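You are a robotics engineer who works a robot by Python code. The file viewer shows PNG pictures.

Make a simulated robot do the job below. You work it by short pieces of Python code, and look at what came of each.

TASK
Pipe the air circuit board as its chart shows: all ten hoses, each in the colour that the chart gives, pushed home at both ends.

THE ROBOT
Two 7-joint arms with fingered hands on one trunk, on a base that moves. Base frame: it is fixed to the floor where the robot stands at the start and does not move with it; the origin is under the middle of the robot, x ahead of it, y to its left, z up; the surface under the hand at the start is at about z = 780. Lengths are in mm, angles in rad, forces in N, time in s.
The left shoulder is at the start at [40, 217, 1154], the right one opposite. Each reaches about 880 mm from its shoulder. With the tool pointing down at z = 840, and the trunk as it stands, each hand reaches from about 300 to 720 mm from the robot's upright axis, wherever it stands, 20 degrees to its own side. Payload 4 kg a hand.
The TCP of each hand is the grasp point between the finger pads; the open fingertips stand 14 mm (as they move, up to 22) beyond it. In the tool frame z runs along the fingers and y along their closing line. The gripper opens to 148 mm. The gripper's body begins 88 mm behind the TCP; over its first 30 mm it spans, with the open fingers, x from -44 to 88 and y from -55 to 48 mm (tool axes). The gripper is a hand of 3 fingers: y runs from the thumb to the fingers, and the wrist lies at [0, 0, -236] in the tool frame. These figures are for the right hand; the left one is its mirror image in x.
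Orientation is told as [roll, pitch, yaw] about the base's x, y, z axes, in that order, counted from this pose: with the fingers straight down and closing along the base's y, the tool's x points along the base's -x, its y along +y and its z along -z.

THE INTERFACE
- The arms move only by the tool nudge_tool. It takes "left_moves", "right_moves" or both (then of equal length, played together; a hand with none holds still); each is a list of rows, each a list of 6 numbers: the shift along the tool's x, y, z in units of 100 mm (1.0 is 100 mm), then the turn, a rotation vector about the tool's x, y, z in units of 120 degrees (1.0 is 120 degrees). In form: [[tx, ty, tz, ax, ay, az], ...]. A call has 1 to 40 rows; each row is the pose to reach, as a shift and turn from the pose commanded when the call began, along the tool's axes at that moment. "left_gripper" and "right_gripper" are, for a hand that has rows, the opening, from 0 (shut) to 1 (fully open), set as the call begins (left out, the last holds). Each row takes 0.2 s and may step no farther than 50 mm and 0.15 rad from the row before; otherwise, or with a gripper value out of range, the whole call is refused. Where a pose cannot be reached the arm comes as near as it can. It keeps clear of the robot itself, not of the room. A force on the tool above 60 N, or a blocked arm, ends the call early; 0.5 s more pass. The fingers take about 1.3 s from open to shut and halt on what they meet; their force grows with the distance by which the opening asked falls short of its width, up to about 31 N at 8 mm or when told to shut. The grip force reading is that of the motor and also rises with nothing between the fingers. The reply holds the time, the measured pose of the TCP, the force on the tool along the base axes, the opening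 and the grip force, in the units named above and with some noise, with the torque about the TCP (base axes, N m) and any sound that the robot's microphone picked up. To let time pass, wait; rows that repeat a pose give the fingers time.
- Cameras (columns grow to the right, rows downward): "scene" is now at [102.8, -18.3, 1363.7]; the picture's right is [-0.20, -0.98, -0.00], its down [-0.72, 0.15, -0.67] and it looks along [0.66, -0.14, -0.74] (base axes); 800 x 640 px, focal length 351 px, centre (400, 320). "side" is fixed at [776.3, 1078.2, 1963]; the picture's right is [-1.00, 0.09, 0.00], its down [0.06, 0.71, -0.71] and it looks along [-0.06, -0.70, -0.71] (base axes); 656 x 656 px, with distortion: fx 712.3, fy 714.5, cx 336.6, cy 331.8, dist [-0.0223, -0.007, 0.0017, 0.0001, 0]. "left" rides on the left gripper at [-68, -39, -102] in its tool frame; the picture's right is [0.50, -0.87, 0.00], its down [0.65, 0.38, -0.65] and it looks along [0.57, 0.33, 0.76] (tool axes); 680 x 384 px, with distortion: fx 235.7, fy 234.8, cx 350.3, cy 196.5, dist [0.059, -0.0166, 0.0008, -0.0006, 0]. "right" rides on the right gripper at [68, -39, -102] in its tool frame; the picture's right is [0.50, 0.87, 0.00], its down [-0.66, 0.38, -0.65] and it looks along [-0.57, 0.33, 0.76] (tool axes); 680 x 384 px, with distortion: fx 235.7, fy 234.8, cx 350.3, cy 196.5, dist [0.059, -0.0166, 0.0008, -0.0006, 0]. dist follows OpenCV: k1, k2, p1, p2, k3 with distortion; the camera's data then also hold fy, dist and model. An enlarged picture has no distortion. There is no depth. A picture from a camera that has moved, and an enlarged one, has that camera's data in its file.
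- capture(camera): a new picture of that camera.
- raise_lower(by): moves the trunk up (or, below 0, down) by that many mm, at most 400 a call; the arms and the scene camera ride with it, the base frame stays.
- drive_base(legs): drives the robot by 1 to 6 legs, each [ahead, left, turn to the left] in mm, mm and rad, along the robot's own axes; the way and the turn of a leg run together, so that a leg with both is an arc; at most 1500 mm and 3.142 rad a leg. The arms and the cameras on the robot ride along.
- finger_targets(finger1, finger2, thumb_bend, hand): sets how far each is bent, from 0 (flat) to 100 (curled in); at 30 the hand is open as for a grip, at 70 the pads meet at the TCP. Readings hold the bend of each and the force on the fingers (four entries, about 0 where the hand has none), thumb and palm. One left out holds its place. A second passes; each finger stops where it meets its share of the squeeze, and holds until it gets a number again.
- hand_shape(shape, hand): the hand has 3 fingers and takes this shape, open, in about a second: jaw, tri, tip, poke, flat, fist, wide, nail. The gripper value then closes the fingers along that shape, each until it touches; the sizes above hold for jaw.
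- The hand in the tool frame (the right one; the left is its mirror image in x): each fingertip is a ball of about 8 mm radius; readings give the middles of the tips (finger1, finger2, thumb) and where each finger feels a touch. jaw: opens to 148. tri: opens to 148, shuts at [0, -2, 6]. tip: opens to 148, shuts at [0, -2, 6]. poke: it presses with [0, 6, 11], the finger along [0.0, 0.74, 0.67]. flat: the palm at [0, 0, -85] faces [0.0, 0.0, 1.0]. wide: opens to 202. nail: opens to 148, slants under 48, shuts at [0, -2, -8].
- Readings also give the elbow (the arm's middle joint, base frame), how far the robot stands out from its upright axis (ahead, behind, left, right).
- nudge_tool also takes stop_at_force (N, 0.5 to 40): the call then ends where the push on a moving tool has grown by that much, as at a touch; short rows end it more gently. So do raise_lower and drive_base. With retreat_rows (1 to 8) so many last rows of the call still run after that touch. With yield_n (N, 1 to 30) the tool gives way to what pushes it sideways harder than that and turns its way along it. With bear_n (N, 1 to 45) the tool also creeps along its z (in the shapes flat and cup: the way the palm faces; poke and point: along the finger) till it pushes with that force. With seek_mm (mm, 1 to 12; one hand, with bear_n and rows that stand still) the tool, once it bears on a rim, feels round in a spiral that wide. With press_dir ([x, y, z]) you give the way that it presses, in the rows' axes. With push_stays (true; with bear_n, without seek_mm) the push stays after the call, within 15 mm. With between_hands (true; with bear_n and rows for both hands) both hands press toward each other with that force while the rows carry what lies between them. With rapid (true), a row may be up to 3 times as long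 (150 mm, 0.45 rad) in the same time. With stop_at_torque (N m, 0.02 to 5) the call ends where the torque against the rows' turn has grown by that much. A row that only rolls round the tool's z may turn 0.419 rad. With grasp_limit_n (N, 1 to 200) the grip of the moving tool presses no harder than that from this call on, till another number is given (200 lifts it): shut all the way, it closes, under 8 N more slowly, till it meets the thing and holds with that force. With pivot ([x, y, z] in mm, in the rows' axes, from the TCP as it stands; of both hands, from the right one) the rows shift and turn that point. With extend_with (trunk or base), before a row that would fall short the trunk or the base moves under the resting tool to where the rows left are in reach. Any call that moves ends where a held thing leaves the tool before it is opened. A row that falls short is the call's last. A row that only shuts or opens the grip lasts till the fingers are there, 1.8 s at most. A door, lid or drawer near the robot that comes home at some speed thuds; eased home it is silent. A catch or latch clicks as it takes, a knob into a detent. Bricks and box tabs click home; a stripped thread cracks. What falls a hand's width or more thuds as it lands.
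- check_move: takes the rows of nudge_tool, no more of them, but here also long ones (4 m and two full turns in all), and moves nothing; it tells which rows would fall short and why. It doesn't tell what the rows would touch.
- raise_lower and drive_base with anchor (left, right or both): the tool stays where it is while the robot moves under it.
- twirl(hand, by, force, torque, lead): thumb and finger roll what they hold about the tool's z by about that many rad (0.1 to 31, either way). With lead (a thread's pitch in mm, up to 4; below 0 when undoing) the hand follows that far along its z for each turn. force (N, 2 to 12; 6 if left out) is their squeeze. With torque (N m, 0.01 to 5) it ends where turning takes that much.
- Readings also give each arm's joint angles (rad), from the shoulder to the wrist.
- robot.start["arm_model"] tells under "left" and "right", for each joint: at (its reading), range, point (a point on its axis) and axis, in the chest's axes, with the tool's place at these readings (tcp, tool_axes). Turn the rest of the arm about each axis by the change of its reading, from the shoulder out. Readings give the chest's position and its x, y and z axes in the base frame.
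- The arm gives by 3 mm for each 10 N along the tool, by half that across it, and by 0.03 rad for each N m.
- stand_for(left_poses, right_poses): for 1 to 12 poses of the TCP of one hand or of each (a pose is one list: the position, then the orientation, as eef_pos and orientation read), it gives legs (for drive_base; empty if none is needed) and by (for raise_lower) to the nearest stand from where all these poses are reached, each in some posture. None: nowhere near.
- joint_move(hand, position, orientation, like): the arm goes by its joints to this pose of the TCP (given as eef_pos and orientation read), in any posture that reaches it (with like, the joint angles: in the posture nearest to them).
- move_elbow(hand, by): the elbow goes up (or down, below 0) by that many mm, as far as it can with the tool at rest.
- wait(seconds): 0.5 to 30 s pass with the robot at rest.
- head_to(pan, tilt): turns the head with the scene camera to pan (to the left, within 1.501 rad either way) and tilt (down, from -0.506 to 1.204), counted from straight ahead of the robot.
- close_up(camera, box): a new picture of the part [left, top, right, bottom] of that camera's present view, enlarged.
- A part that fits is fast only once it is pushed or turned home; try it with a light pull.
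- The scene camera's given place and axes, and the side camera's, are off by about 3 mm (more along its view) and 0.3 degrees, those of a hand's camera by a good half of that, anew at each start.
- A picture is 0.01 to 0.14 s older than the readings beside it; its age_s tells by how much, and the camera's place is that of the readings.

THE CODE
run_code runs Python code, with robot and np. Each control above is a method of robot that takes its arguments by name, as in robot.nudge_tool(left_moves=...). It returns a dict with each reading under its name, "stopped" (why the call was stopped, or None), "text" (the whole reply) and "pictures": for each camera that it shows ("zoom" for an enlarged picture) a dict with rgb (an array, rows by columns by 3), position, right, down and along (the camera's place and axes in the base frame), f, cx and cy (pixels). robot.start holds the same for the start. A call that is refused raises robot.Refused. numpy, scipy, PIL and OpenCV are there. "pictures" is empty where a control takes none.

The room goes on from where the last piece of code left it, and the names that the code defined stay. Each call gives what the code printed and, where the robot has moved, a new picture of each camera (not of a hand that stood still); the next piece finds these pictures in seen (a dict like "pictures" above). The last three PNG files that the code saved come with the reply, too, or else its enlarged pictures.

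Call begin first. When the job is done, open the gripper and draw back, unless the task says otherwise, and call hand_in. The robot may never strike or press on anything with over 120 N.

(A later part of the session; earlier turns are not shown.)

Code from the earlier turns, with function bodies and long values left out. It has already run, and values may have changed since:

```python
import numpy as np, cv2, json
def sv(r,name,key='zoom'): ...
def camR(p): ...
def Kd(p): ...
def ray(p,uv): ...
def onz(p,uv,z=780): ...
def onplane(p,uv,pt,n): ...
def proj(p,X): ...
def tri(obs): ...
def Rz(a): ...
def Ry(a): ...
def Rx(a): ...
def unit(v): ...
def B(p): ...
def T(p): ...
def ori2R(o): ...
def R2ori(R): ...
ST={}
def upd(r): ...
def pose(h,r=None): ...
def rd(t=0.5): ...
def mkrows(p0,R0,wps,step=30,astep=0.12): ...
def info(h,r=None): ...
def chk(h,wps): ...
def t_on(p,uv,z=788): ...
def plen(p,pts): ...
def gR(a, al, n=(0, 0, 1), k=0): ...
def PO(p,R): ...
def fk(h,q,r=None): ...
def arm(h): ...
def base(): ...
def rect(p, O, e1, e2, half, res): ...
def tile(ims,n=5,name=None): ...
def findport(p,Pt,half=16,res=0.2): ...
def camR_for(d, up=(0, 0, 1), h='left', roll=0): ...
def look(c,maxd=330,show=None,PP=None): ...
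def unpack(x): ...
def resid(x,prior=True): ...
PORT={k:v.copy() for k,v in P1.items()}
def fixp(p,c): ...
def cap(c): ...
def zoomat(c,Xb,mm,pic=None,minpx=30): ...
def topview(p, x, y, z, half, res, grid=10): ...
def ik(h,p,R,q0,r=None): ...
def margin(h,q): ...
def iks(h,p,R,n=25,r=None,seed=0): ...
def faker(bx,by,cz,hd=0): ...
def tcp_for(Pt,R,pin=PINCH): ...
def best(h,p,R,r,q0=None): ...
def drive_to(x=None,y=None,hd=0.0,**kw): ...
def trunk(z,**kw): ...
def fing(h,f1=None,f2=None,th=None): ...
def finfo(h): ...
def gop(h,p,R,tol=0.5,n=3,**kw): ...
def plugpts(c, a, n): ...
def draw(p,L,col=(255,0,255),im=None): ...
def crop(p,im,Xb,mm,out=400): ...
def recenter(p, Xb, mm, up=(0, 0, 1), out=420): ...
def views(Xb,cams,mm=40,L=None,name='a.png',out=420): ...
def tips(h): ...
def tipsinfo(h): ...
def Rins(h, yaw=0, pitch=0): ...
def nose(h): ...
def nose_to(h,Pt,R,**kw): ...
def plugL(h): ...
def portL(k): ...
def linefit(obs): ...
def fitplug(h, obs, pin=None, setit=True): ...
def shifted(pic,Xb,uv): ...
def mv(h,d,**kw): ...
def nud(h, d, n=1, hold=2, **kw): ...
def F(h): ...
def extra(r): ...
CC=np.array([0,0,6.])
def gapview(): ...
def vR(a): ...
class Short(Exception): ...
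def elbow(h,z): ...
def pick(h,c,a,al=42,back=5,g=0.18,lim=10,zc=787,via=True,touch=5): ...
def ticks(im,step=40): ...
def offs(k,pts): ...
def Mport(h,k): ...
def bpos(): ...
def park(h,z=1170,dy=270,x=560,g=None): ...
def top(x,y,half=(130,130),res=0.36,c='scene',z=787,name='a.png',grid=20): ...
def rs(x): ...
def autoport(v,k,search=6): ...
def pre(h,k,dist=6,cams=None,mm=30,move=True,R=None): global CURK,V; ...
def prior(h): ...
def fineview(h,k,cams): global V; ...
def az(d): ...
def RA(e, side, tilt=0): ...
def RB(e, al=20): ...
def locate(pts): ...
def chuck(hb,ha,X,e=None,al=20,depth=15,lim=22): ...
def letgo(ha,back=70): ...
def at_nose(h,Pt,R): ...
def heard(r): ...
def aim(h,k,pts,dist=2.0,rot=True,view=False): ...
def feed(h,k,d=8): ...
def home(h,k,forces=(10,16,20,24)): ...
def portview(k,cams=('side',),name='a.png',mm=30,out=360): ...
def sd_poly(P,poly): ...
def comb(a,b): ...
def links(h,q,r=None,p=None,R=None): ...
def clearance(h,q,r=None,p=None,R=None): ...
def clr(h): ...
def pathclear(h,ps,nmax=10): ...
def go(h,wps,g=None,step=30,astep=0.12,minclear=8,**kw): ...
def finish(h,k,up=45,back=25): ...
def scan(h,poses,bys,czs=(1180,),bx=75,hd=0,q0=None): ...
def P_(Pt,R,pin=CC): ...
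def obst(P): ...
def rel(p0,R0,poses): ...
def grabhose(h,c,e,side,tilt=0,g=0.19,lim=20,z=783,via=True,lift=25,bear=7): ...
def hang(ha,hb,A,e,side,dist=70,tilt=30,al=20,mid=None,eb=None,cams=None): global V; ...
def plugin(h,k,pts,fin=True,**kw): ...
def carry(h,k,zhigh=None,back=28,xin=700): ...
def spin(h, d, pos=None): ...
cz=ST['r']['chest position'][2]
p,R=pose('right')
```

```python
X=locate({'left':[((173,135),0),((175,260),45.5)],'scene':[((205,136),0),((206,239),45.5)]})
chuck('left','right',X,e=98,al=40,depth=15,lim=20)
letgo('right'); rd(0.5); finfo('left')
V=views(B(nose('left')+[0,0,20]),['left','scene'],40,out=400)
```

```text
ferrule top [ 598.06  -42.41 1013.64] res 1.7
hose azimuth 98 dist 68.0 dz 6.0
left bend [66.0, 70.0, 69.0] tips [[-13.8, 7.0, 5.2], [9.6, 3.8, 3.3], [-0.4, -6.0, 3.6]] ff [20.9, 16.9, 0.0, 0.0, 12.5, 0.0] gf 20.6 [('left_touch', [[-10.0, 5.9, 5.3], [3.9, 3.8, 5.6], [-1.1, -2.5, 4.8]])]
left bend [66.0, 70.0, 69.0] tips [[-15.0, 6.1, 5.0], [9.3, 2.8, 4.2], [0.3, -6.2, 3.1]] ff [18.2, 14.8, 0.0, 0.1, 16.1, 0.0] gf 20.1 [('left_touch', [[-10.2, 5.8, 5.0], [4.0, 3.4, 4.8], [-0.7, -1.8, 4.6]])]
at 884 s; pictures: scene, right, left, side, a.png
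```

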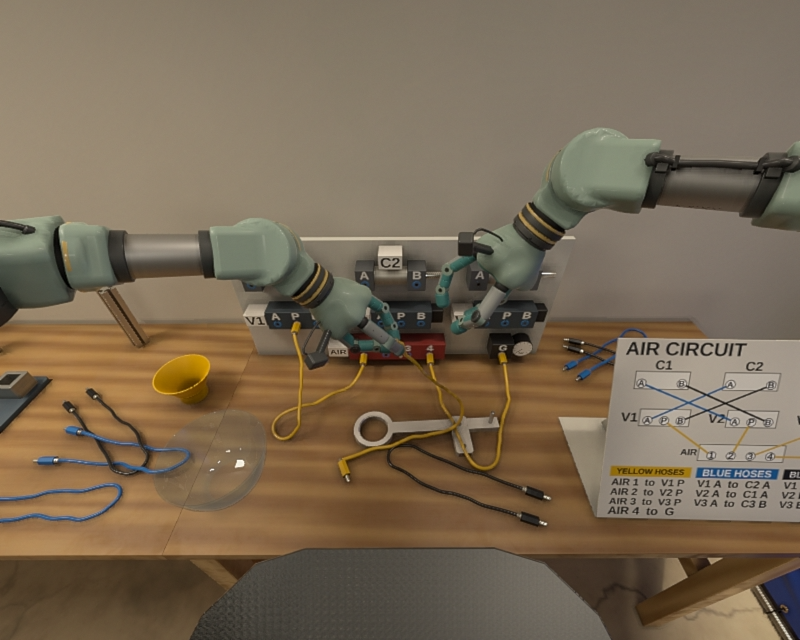

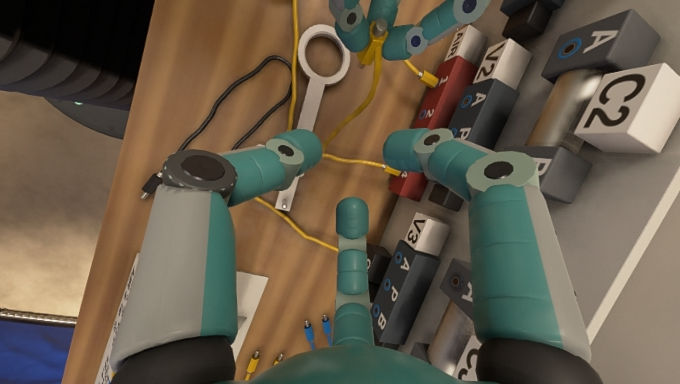

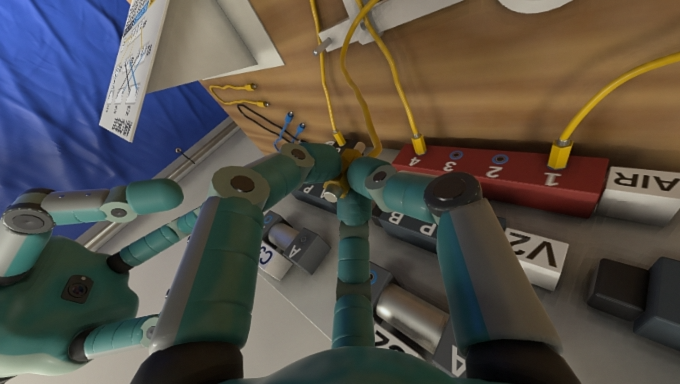

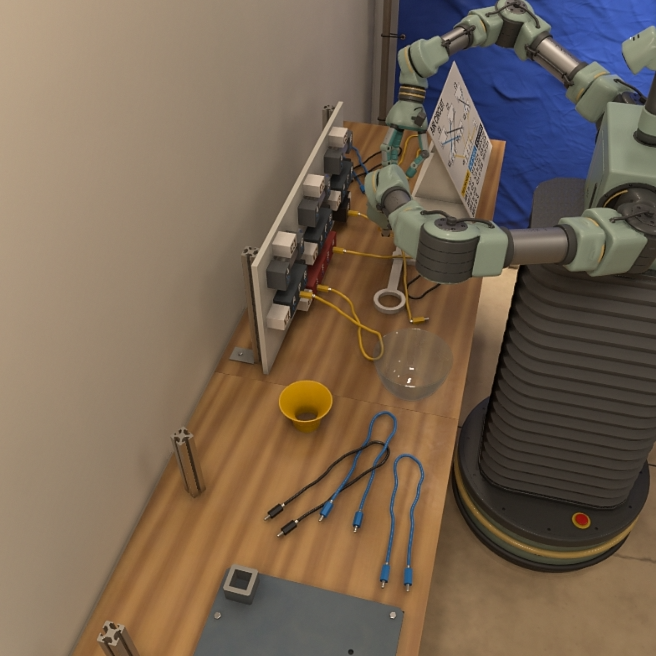

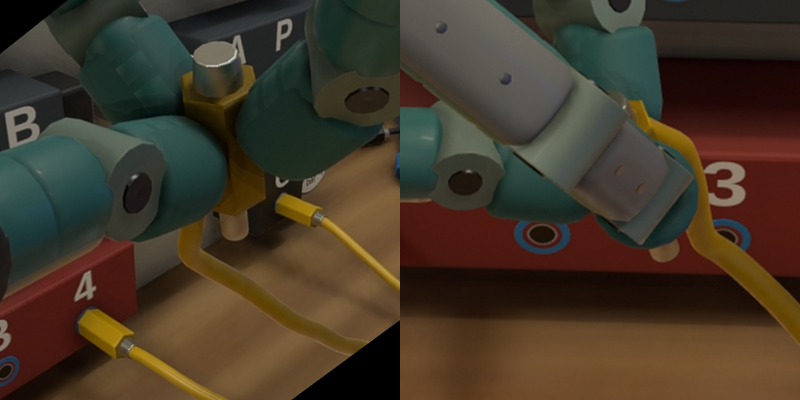

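```python
H=fitplug('left',[(V['left'],(216,53),46),(V['left'],(236,236),0.4),(V['scene'],(210,98),46),(V['scene'],(266,256),0.4)])
print('slant',np.degrees(np.arccos(H['ax'][2])))
go('right',[(B([570,-220,1170]),RA(75,1,30)),(B([560,-330,1200]),RA(60,1,30))],quiet=True)
scan('left',[at_nose('left',PORT['A3']+[d,0,0],Rins('left')) for d in (-28,-6,12)],[-54])
carry('left','A3'); pre('left','A3',6)
```

```text
nose [-1.73 -6.98 34.34] ax [-0.   -0.45  0.89] world [599.62 -54.83 971.25] [ 0.03 -0.23 -0.97] res 0.82
slant 26.692266309949954
left -54 1180 ok m0.53 q7 -0.7 elz 1054 tool (45, 'body') | ok m0.52 q7 -0.7 elz 1054 tool (45, 'body') | ok m0.51 q7 -0.8 elz 1054 tool (45, 'body')
left q [1.381, 0.049, -2.187, 1.6, 0.703, -1.684, -0.471] elbow [ 471.  157. 1103.] wrist [473. -69. 939.]
left clear {'tool': (44, 'body'), 'table': (57, 'body')}
left port shift [ 9. 16.] 0.85 left port [151. 166.] nose [169. 190.] crimp [401. 381.]
side port [ 53. 203.] nose [101. 217.] crimp [457. 275.]
at 897 s; pictures: scene, right, left, side, a.png
```

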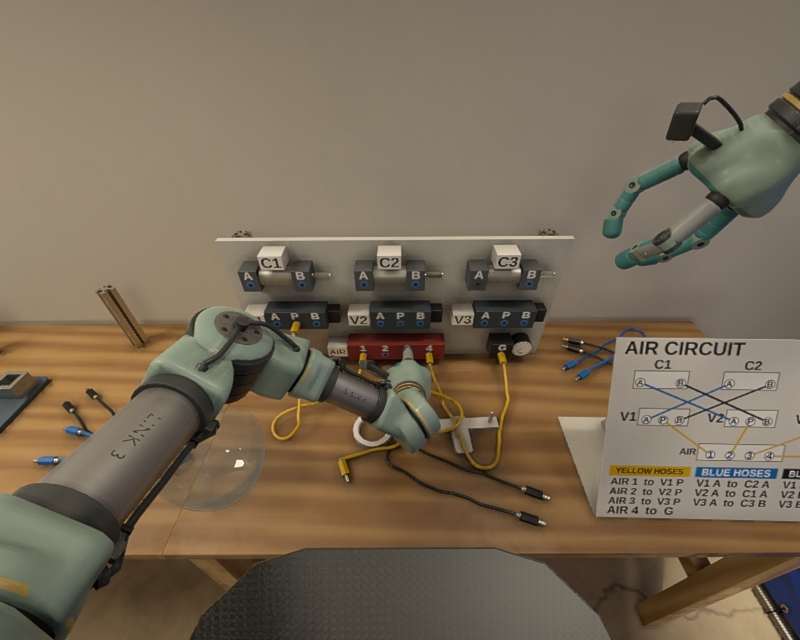

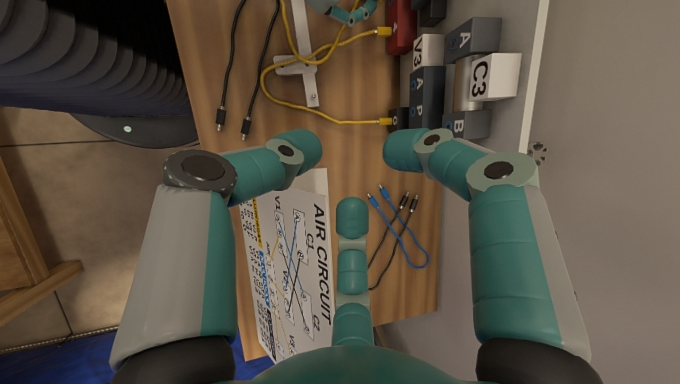

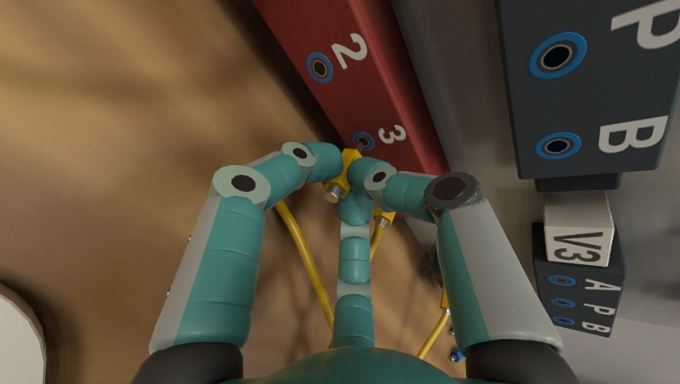

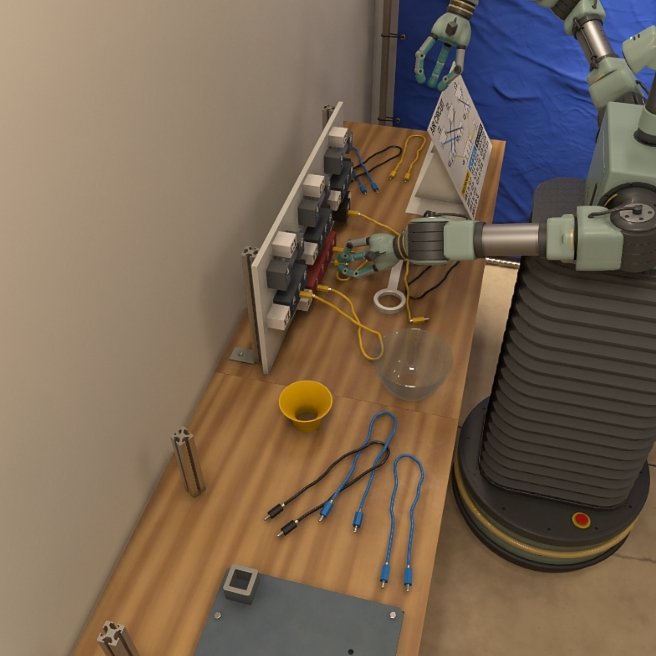

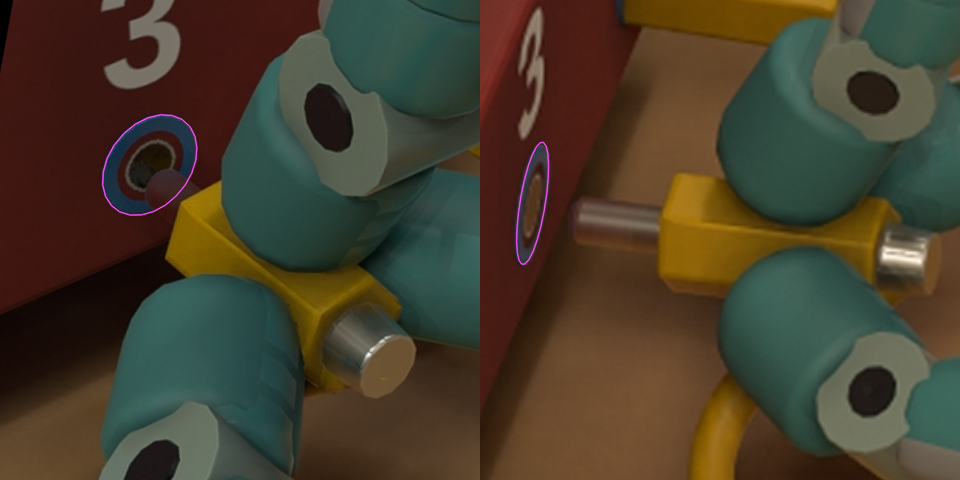

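```python
ok=plugin('left','A3',{'left':[((161,184),0.4),((388,367),46)],'side':[((94,219),0.4),((182,230),12),((450,263),46)]})
portview('A3',('side','left'));
```

```text
nose [-2.9  -8.17 34.78] ax [-0.   -0.42  0.91] world [741.71 -68.03 823.41] [ 1.   -0.   -0.03] res 0.29
tool z [ 0.91 -0.01 -0.42]
left clear {'tool': (38, 'body'), 'table': (51, 'body')}
feed [7.8 2.6 1.1] F [-2.6 -0.1  1.3] None []
10 [ 4.9 -1.3  0.6] [-6.8  0.5  1.4] [-0.02  0.02 -0.  ] None []
16 [ 7.8 -1.4  0.6] [-14.    0.6   1. ] [-0.02 -0.02 -0.01] None []
20 [10.9 -1.5  1.3] [-16.5   0.8   1. ] [-0.01  0.   -0.05] None ['heard: snap']
snap True
pull [ 3.8 -3.  -0.4]
held True F after [ 0.5 -0.5  0.2]
at 913 s; pictures: scene, left, side, a.png
```

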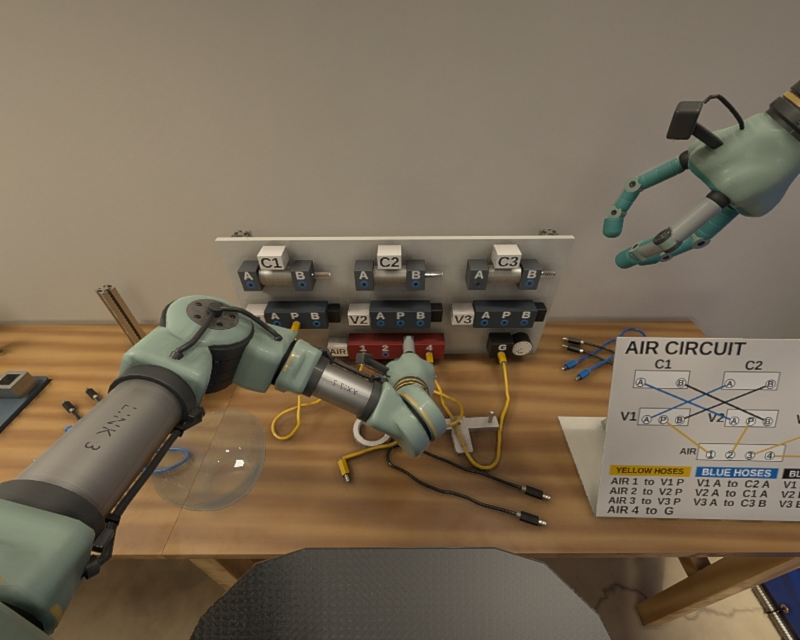

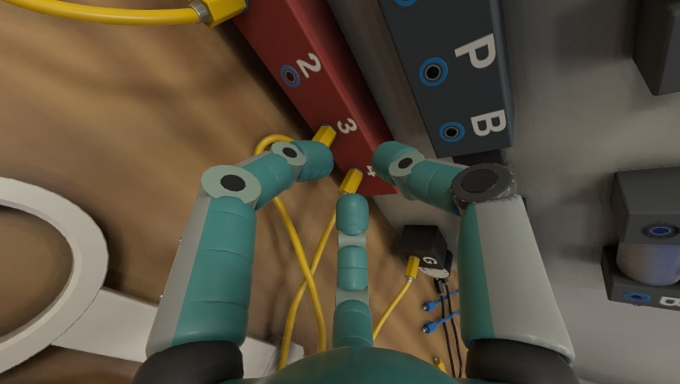

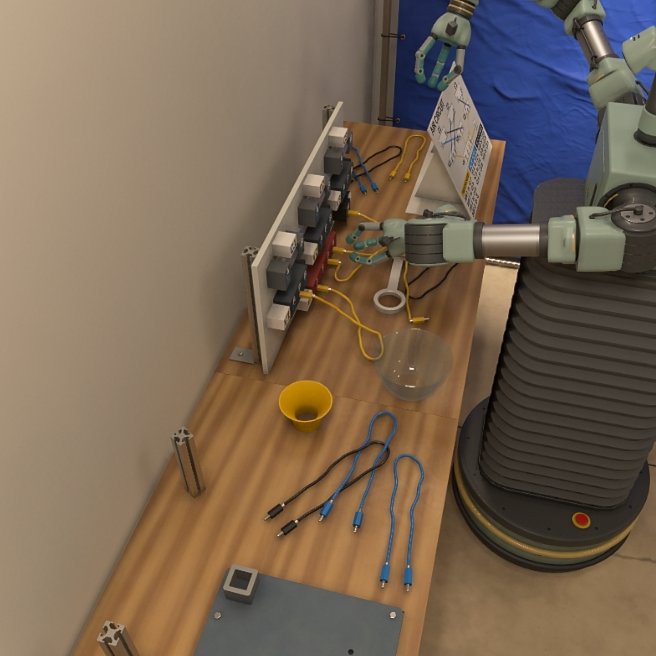

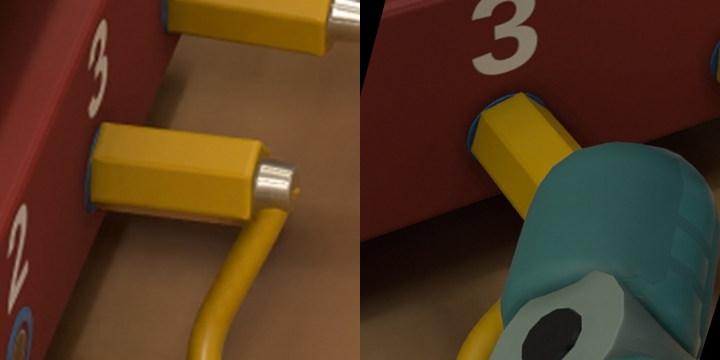

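```python
park('left',dy=420)
top(560,-30,(140,130),0.33,name='a.png');top(540,0,(110,100),0.33,c='side',name='b.png');
```

```text
at 919 s; pictures: scene, left, side, a.png, b.png
```

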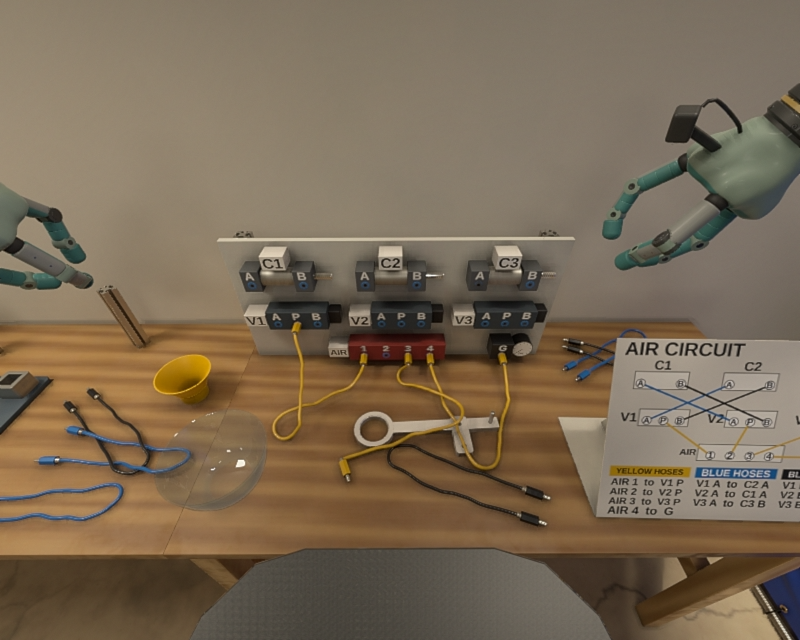

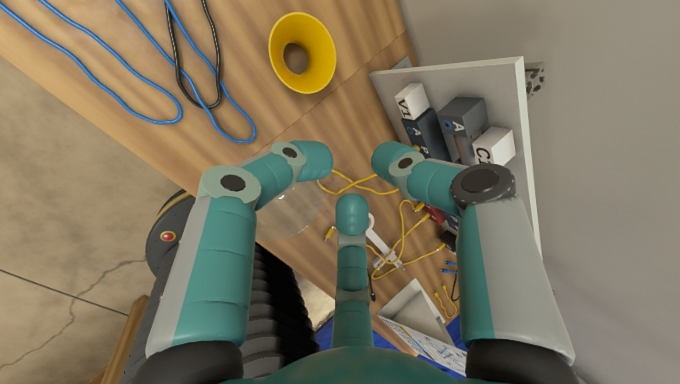

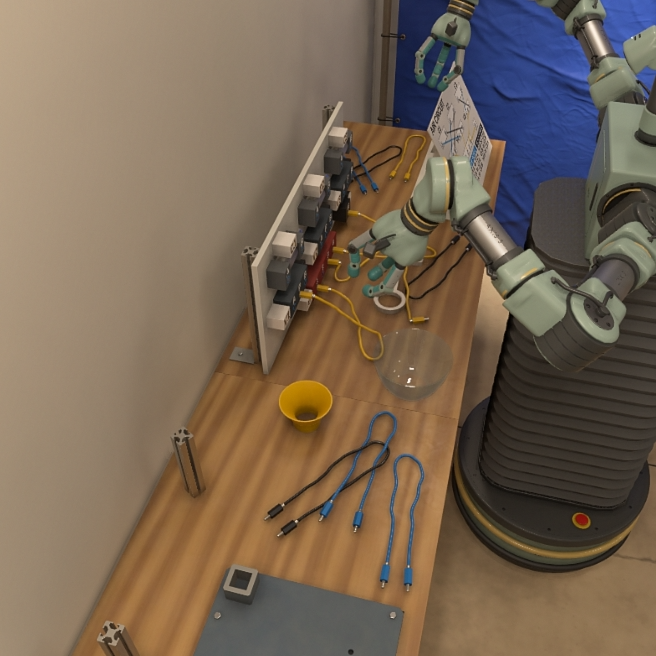

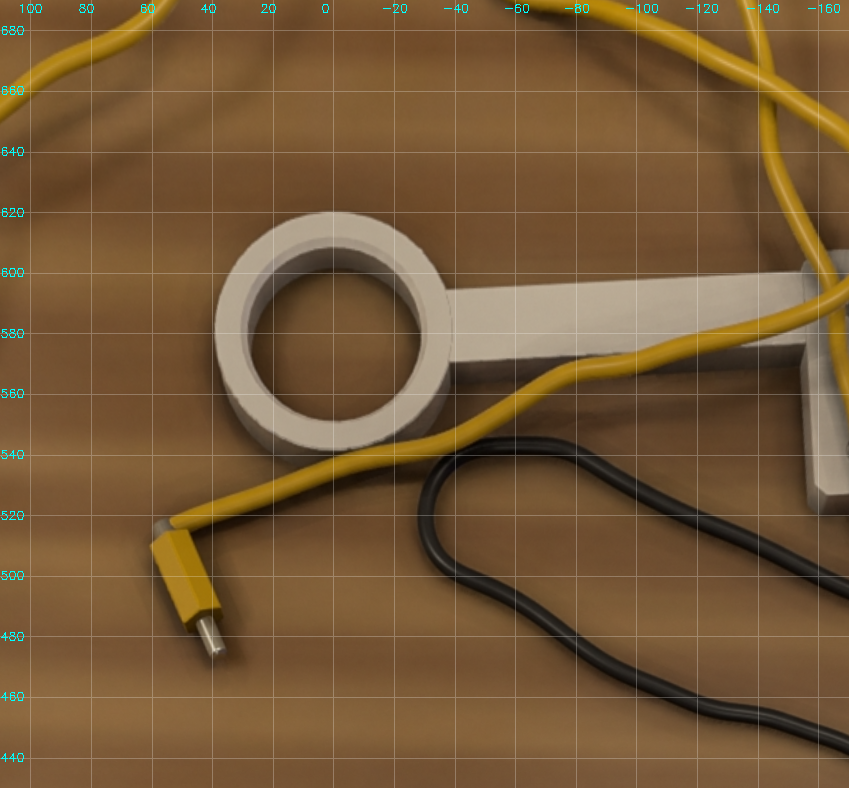

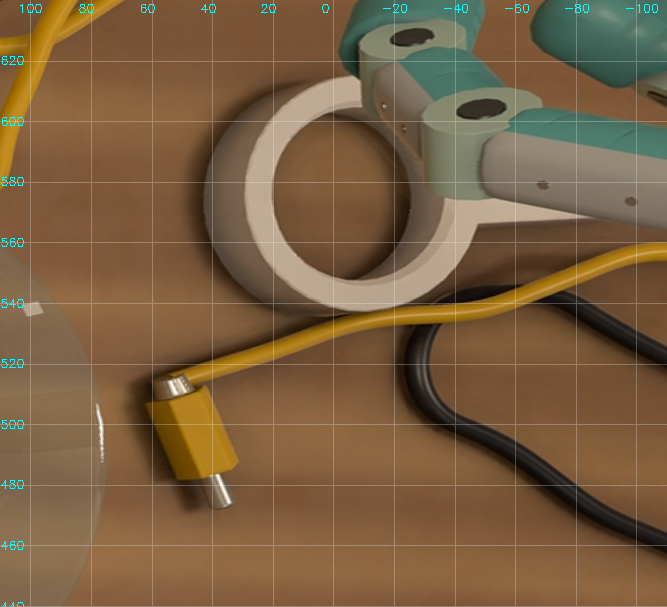

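```python
R=RA(105,1)
go('right',[(B([560,-200,1100]),RA(85,1,15)),(tcp_for([562,-100,900],R,CC),R)],g=0.25,quiet=True); arm('right'); clr('right')
V=views(B([562,-90,810]),['right','scene','side'],70,out=400)
```

```text
right q [1.813, 0.265, -2.079, 1.695, 2.133, -1.307, 1.431] elbow [ 467. -337. 1262.] wrist [ 557. -100. 1143.]
right clear {}
at 923 s; pictures: scene, right, side, a.png
```

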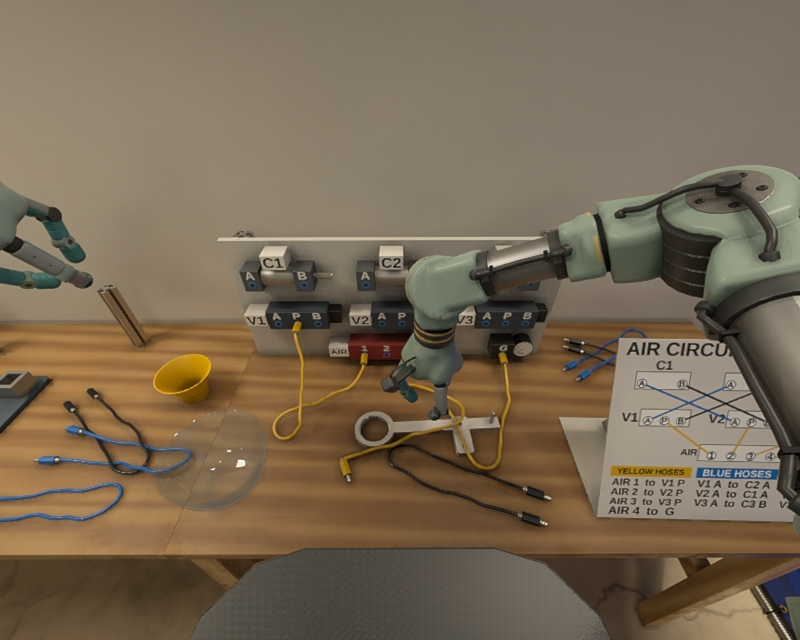

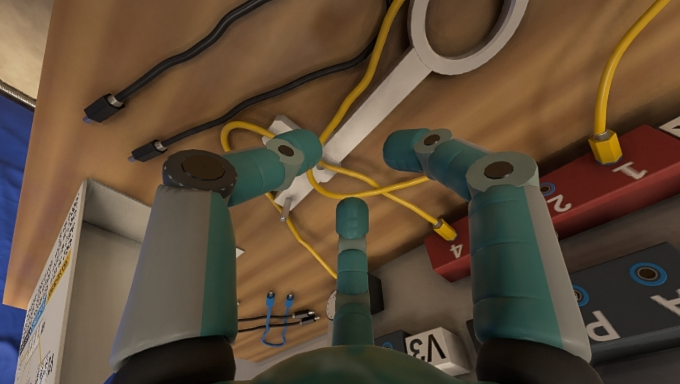

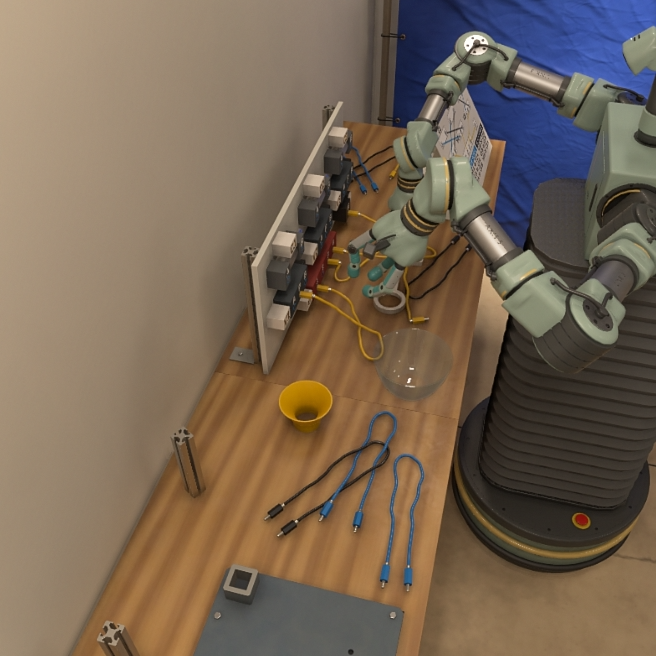

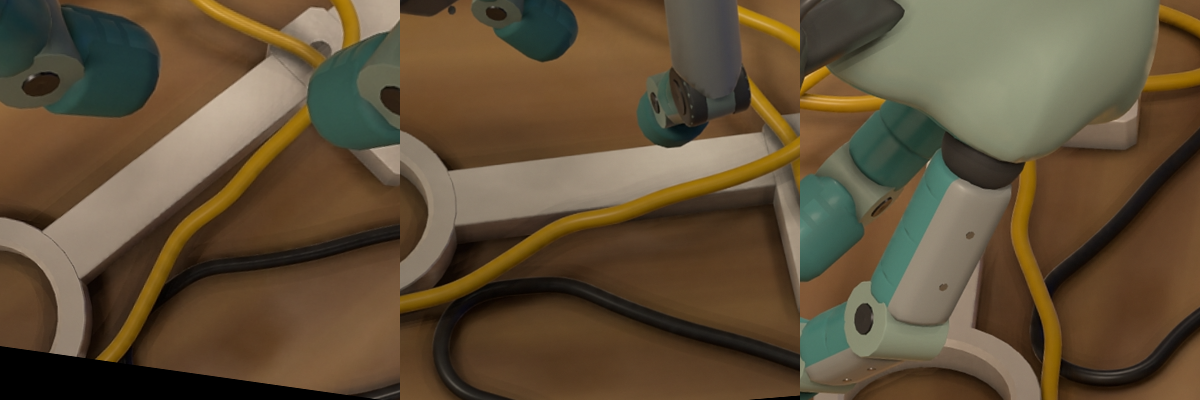

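```python
def curve3d(c1,pts1,c2,poly2):
    poly2=np.array(poly2,float); S=np.concatenate([np.linspace(poly2[i],poly2[i+1],40) for i in range(len(poly2)-1)]); out=[]
    rs=[ray(V[c2],s) for s in S]
    for uv in pts1:
        o,v=ray(V[c1],uv); d=[abs((o2-o)@unit(np.cross(v,v2))) for o2,v2 in rs]; i=int(np.argmin(d))
        X,res=tri([(V[c1],uv),(V[c2],S[i])]); out.append(T(X)); print(uv,S[i].round(),T(X).round(1),res)
    return np.array(out)
C=curve3d('right',[(137,322),(158,275),(182,232),(225,198),(262,157),(300,122)],'scene',[(0,303),(45,293),(85,277),(125,247),(170,222),(230,211),(280,191),(340,177),(398,151)])
```

```text
(137, 322) [ 85. 277.] [543.4 -47.7 795.2] [0.0, 0.0]
(158, 275) [127. 246.] [551.3 -63.2 800.8] [0.1, 0.1]
(182, 232) [170. 222.] [558.1 -79.  803.2] [0.0, 0.0]
(225, 198) [224. 212.] [557.9 -98.  807.3] [0.0, 0.0]
(262, 157) [276. 193.] [ 560.6 -116.6  812.9] [0.0, 0.0]
(300, 122) [328. 180.] [ 562.  -134.8  816.2] [0.1, 0.1]
at 923 s; pictures: none, as the robot has not moved
```

```python
def airgrab(h,P,e,side,g=0.22,under=3.5,lift=25,tilt=0,lim=20):
    R=RA(e,side,tilt); P=np.array(P,float)-[0,0,under]
    gop(h,tcp_for(P+[0,0,30],R,CC),R,g=g,tol=1.0,n=2)
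    r=go(h,[(tcp_for(P,R,CC),R)],step=3,stop_at_force=3,quiet=True,hold=2)
    print('down: tips',np.array(tips(h)).round(1).tolist(),'F',F(h).round(1),r['stopped'])
    r=nud(h,[0,0,0],hold=8,**{h+'_gripper':0.0},grasp_limit_n=lim)
    r=nud(h,[0,0,lift],n=4,hold=1); print('tips',r[h+'_fingertips'],'w',r[h+'_gripper_width'],r['stopped'])
print(CC)
airgrab('right',[559,-105,809.5],96,1,lift=40)
V=views(B([550,-60,830]),['right','scene','side'],110,out=400)
```

```text
[0. 0. 6.]
down: tips [[567.5, -82.4, 805.7], [571.0, -123.9, 805.4], [533.5, -106.7, 805.3]] F [-0.3 -0.1 -0.2] None
tips [[3.5, 5.4, 6.7], [-3.6, 2.3, 5.5], [-0.7, -4.9, 5.8]] w 0.0 None
at 932 s; pictures: scene, right, side, a.png
```

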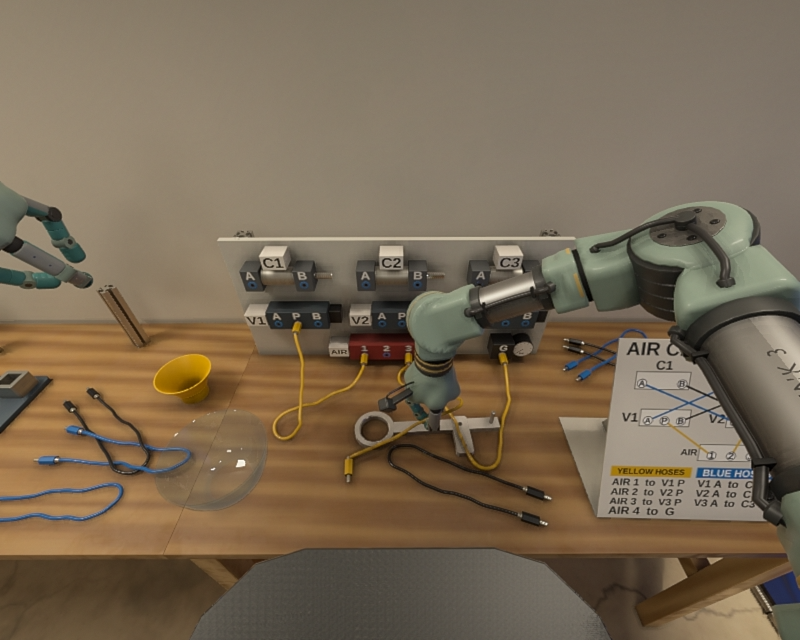

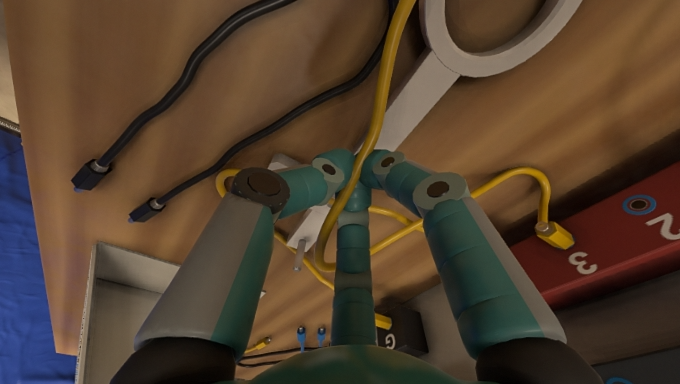

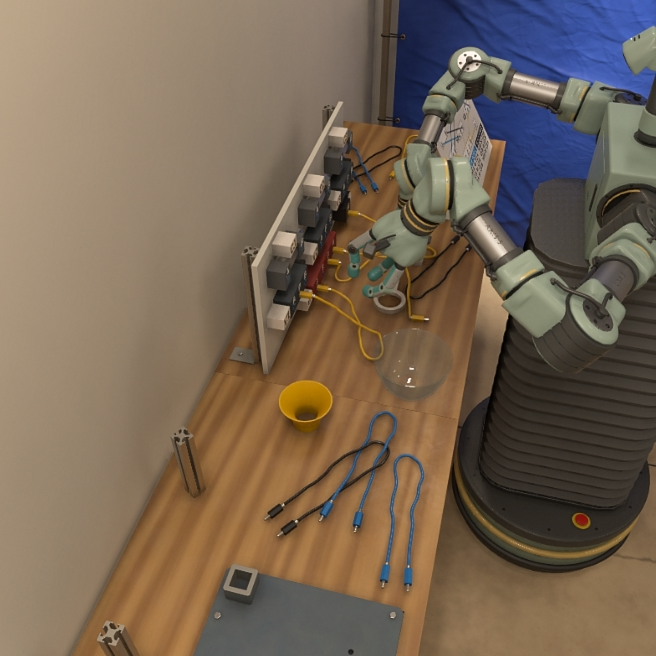

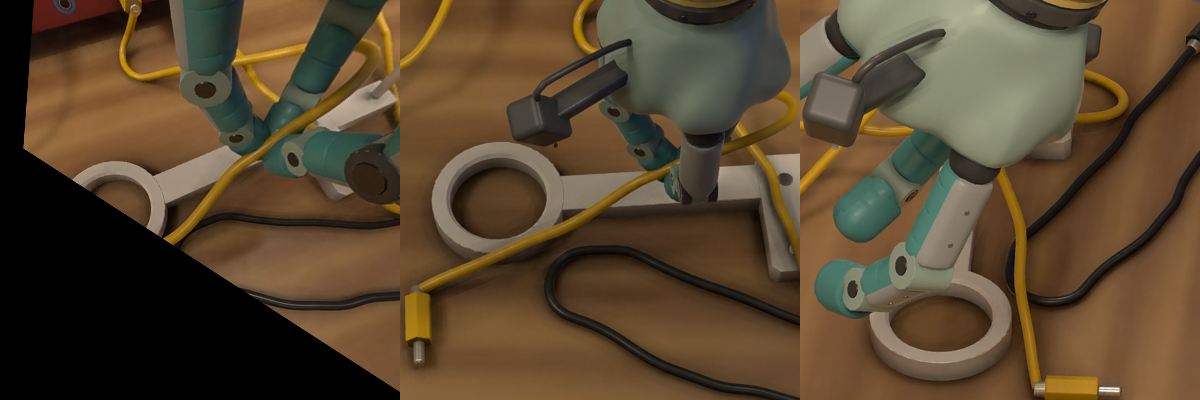

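```python
go('right',[(B([565,-125,940]),RA(96,1,5)),(B([590,-200,1040]),RA(90,1,30))],step=12,quiet=True); rd(1); clr('right')
V=views(B([585,-100,980]),['right','scene','side'],120,out=400)
```

```text
right clear {}
at 937 s; pictures: scene, right, side, a.png
```

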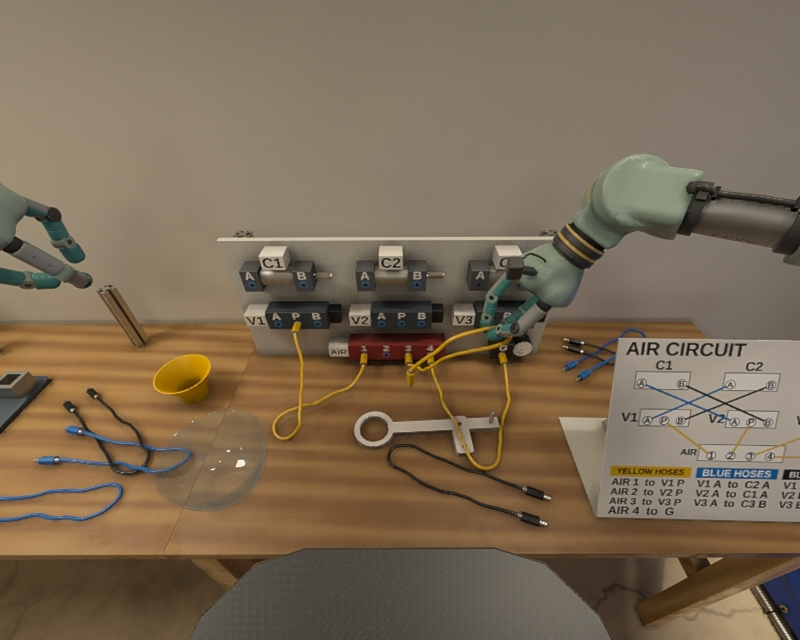

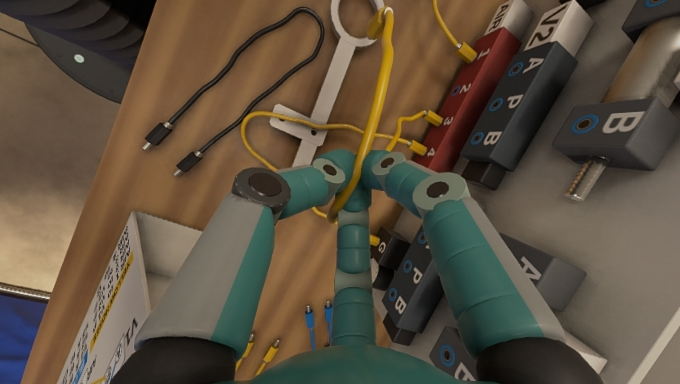

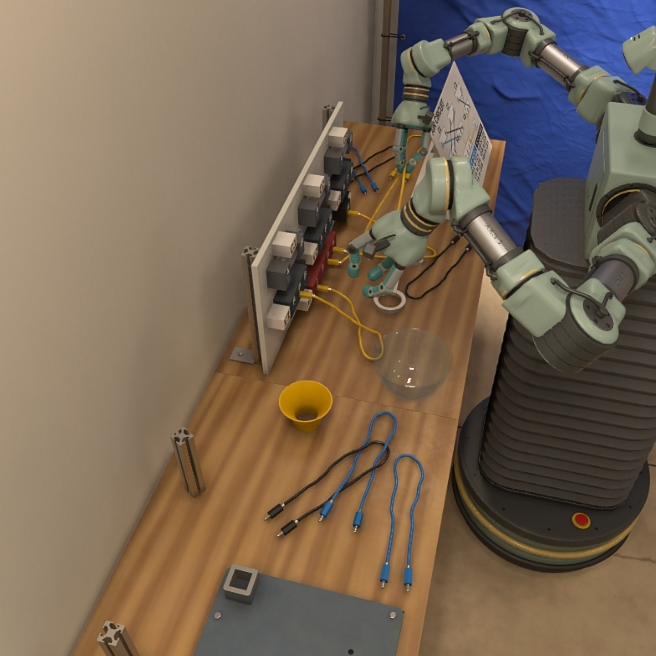

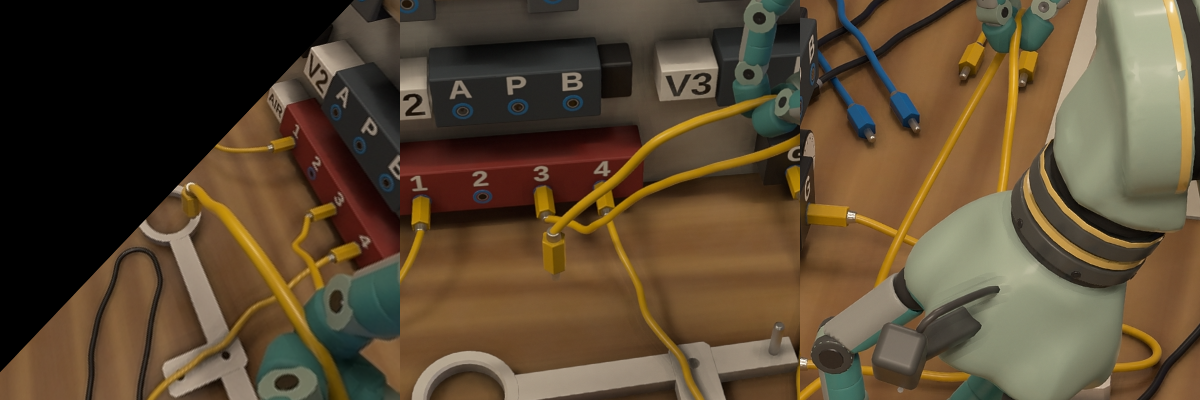

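```python
X=locate({'right':[((189,187),0)],'scene':[((154,235),0)]})
def near(hb,X,eb,al,cams=None):
    global V
    Pp=np.array(X)-[0,0,15]
    go(hb,[(tcp_for(Pp+az(eb)*90+[0,0,50],RB(eb,al),CC),RB(eb,al))],g=0.4,quiet=True); arm(hb); rd(1)
    V=views(B(Pp),cams or [hb,'scene','side'],55,out=400)
near('left',X,98,25)
```

```text
ferrule top [586.52 -71.4  950.03] res 0.1
left q [1.855, 0.628, -1.937, 1.845, 2.175, -1.063, -0.056] elbow [ 418.  357. 1266.] wrist [ 555.  121. 1204.]
at 943 s; pictures: scene, left, side, a.png
```

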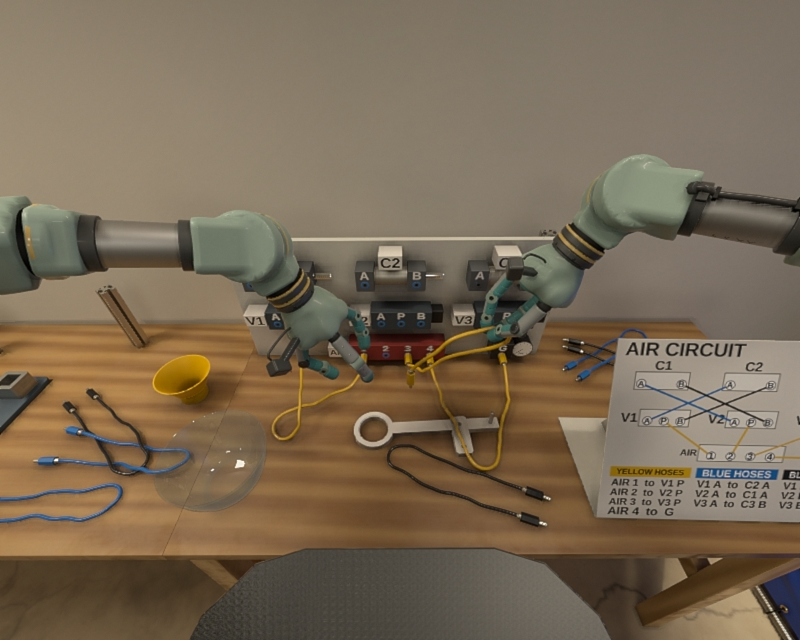

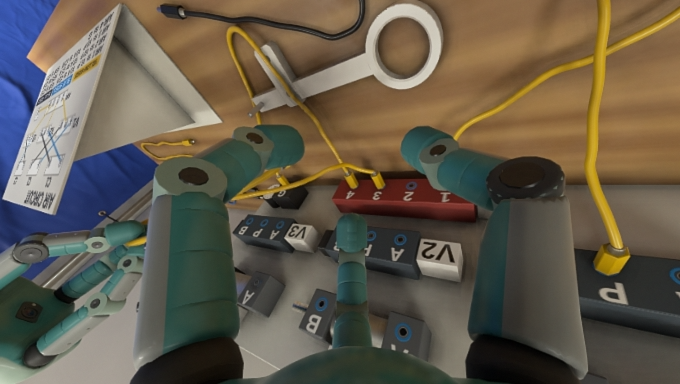

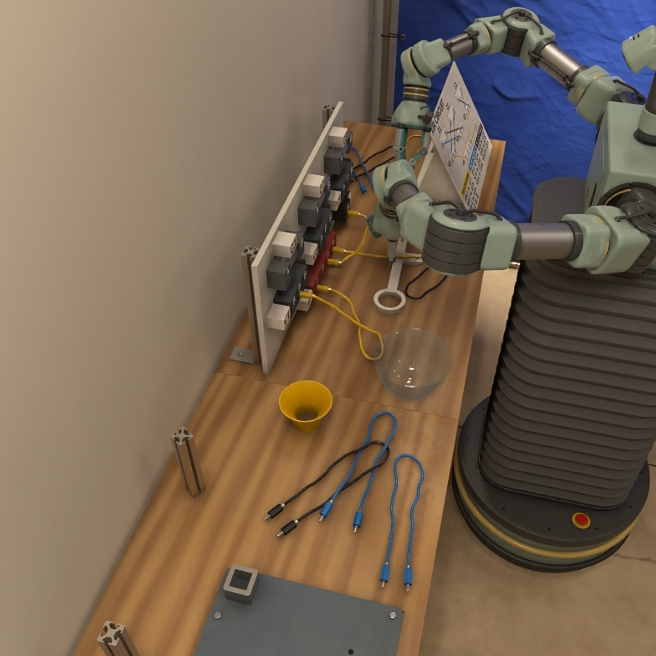

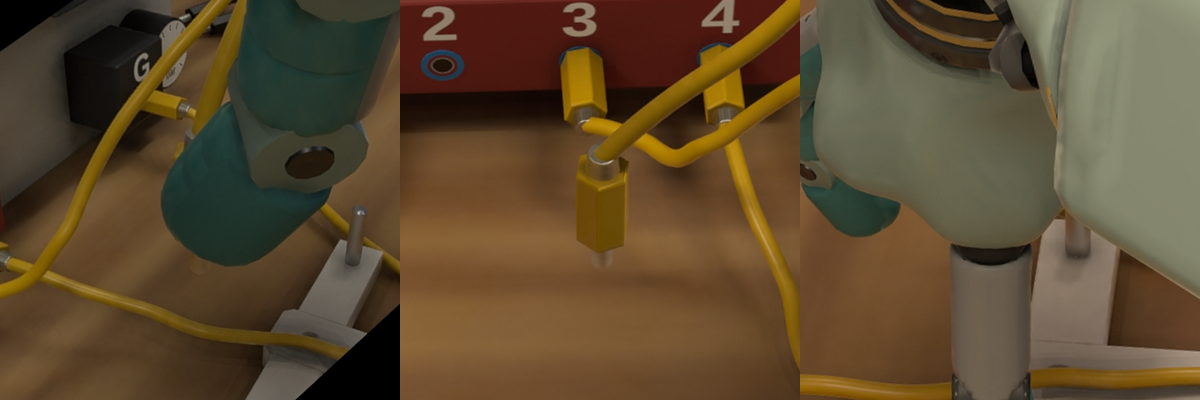

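```python
X=locate({'left':[((199,272),45.5)],'scene':[((202,154),0),((202,264),45.5)]})
chuck('left','right',X,e=95,al=25,depth=15,lim=20)
nud('right',[0,0,0],hold=5,right_gripper=0.4); rd(0.5); finfo('left')
V=views(B(nose('left')+[0,0,20]),['left','scene','right'],40,out=400)
```

```text
ferrule top [586.79 -71.99 953.37] res 0.8
hose azimuth 95 dist 129.0 dz -88.0
left bend [69.0, 67.0, 68.0] tips [[-8.6, 6.3, 5.3], [11.6, 7.0, 4.8], [-0.2, -9.7, 5.1]] ff [18.9, 18.1, 0.0, 0.1, 17.5, 0.0] gf 20.4 [('left_touch', [[-5.2, 2.1, 5.7], [7.2, 3.4, 5.3], [-0.4, -5.0, 6.4]])]
left bend [69.0, 67.0, 68.0] tips [[-8.6, 6.3, 5.3], [11.6, 7.0, 4.8], [-0.2, -9.7, 5.1]] ff [19.0, 18.3, 0.1, 0.1, 17.6, 0.1] gf 19.9 [('left_touch', [[-4.9, 3.1, 5.2], [7.5, 4.2, 4.9], [0.1, -5.3, 5.7]])]
at 954 s; pictures: scene, right, left, side, a.png
```

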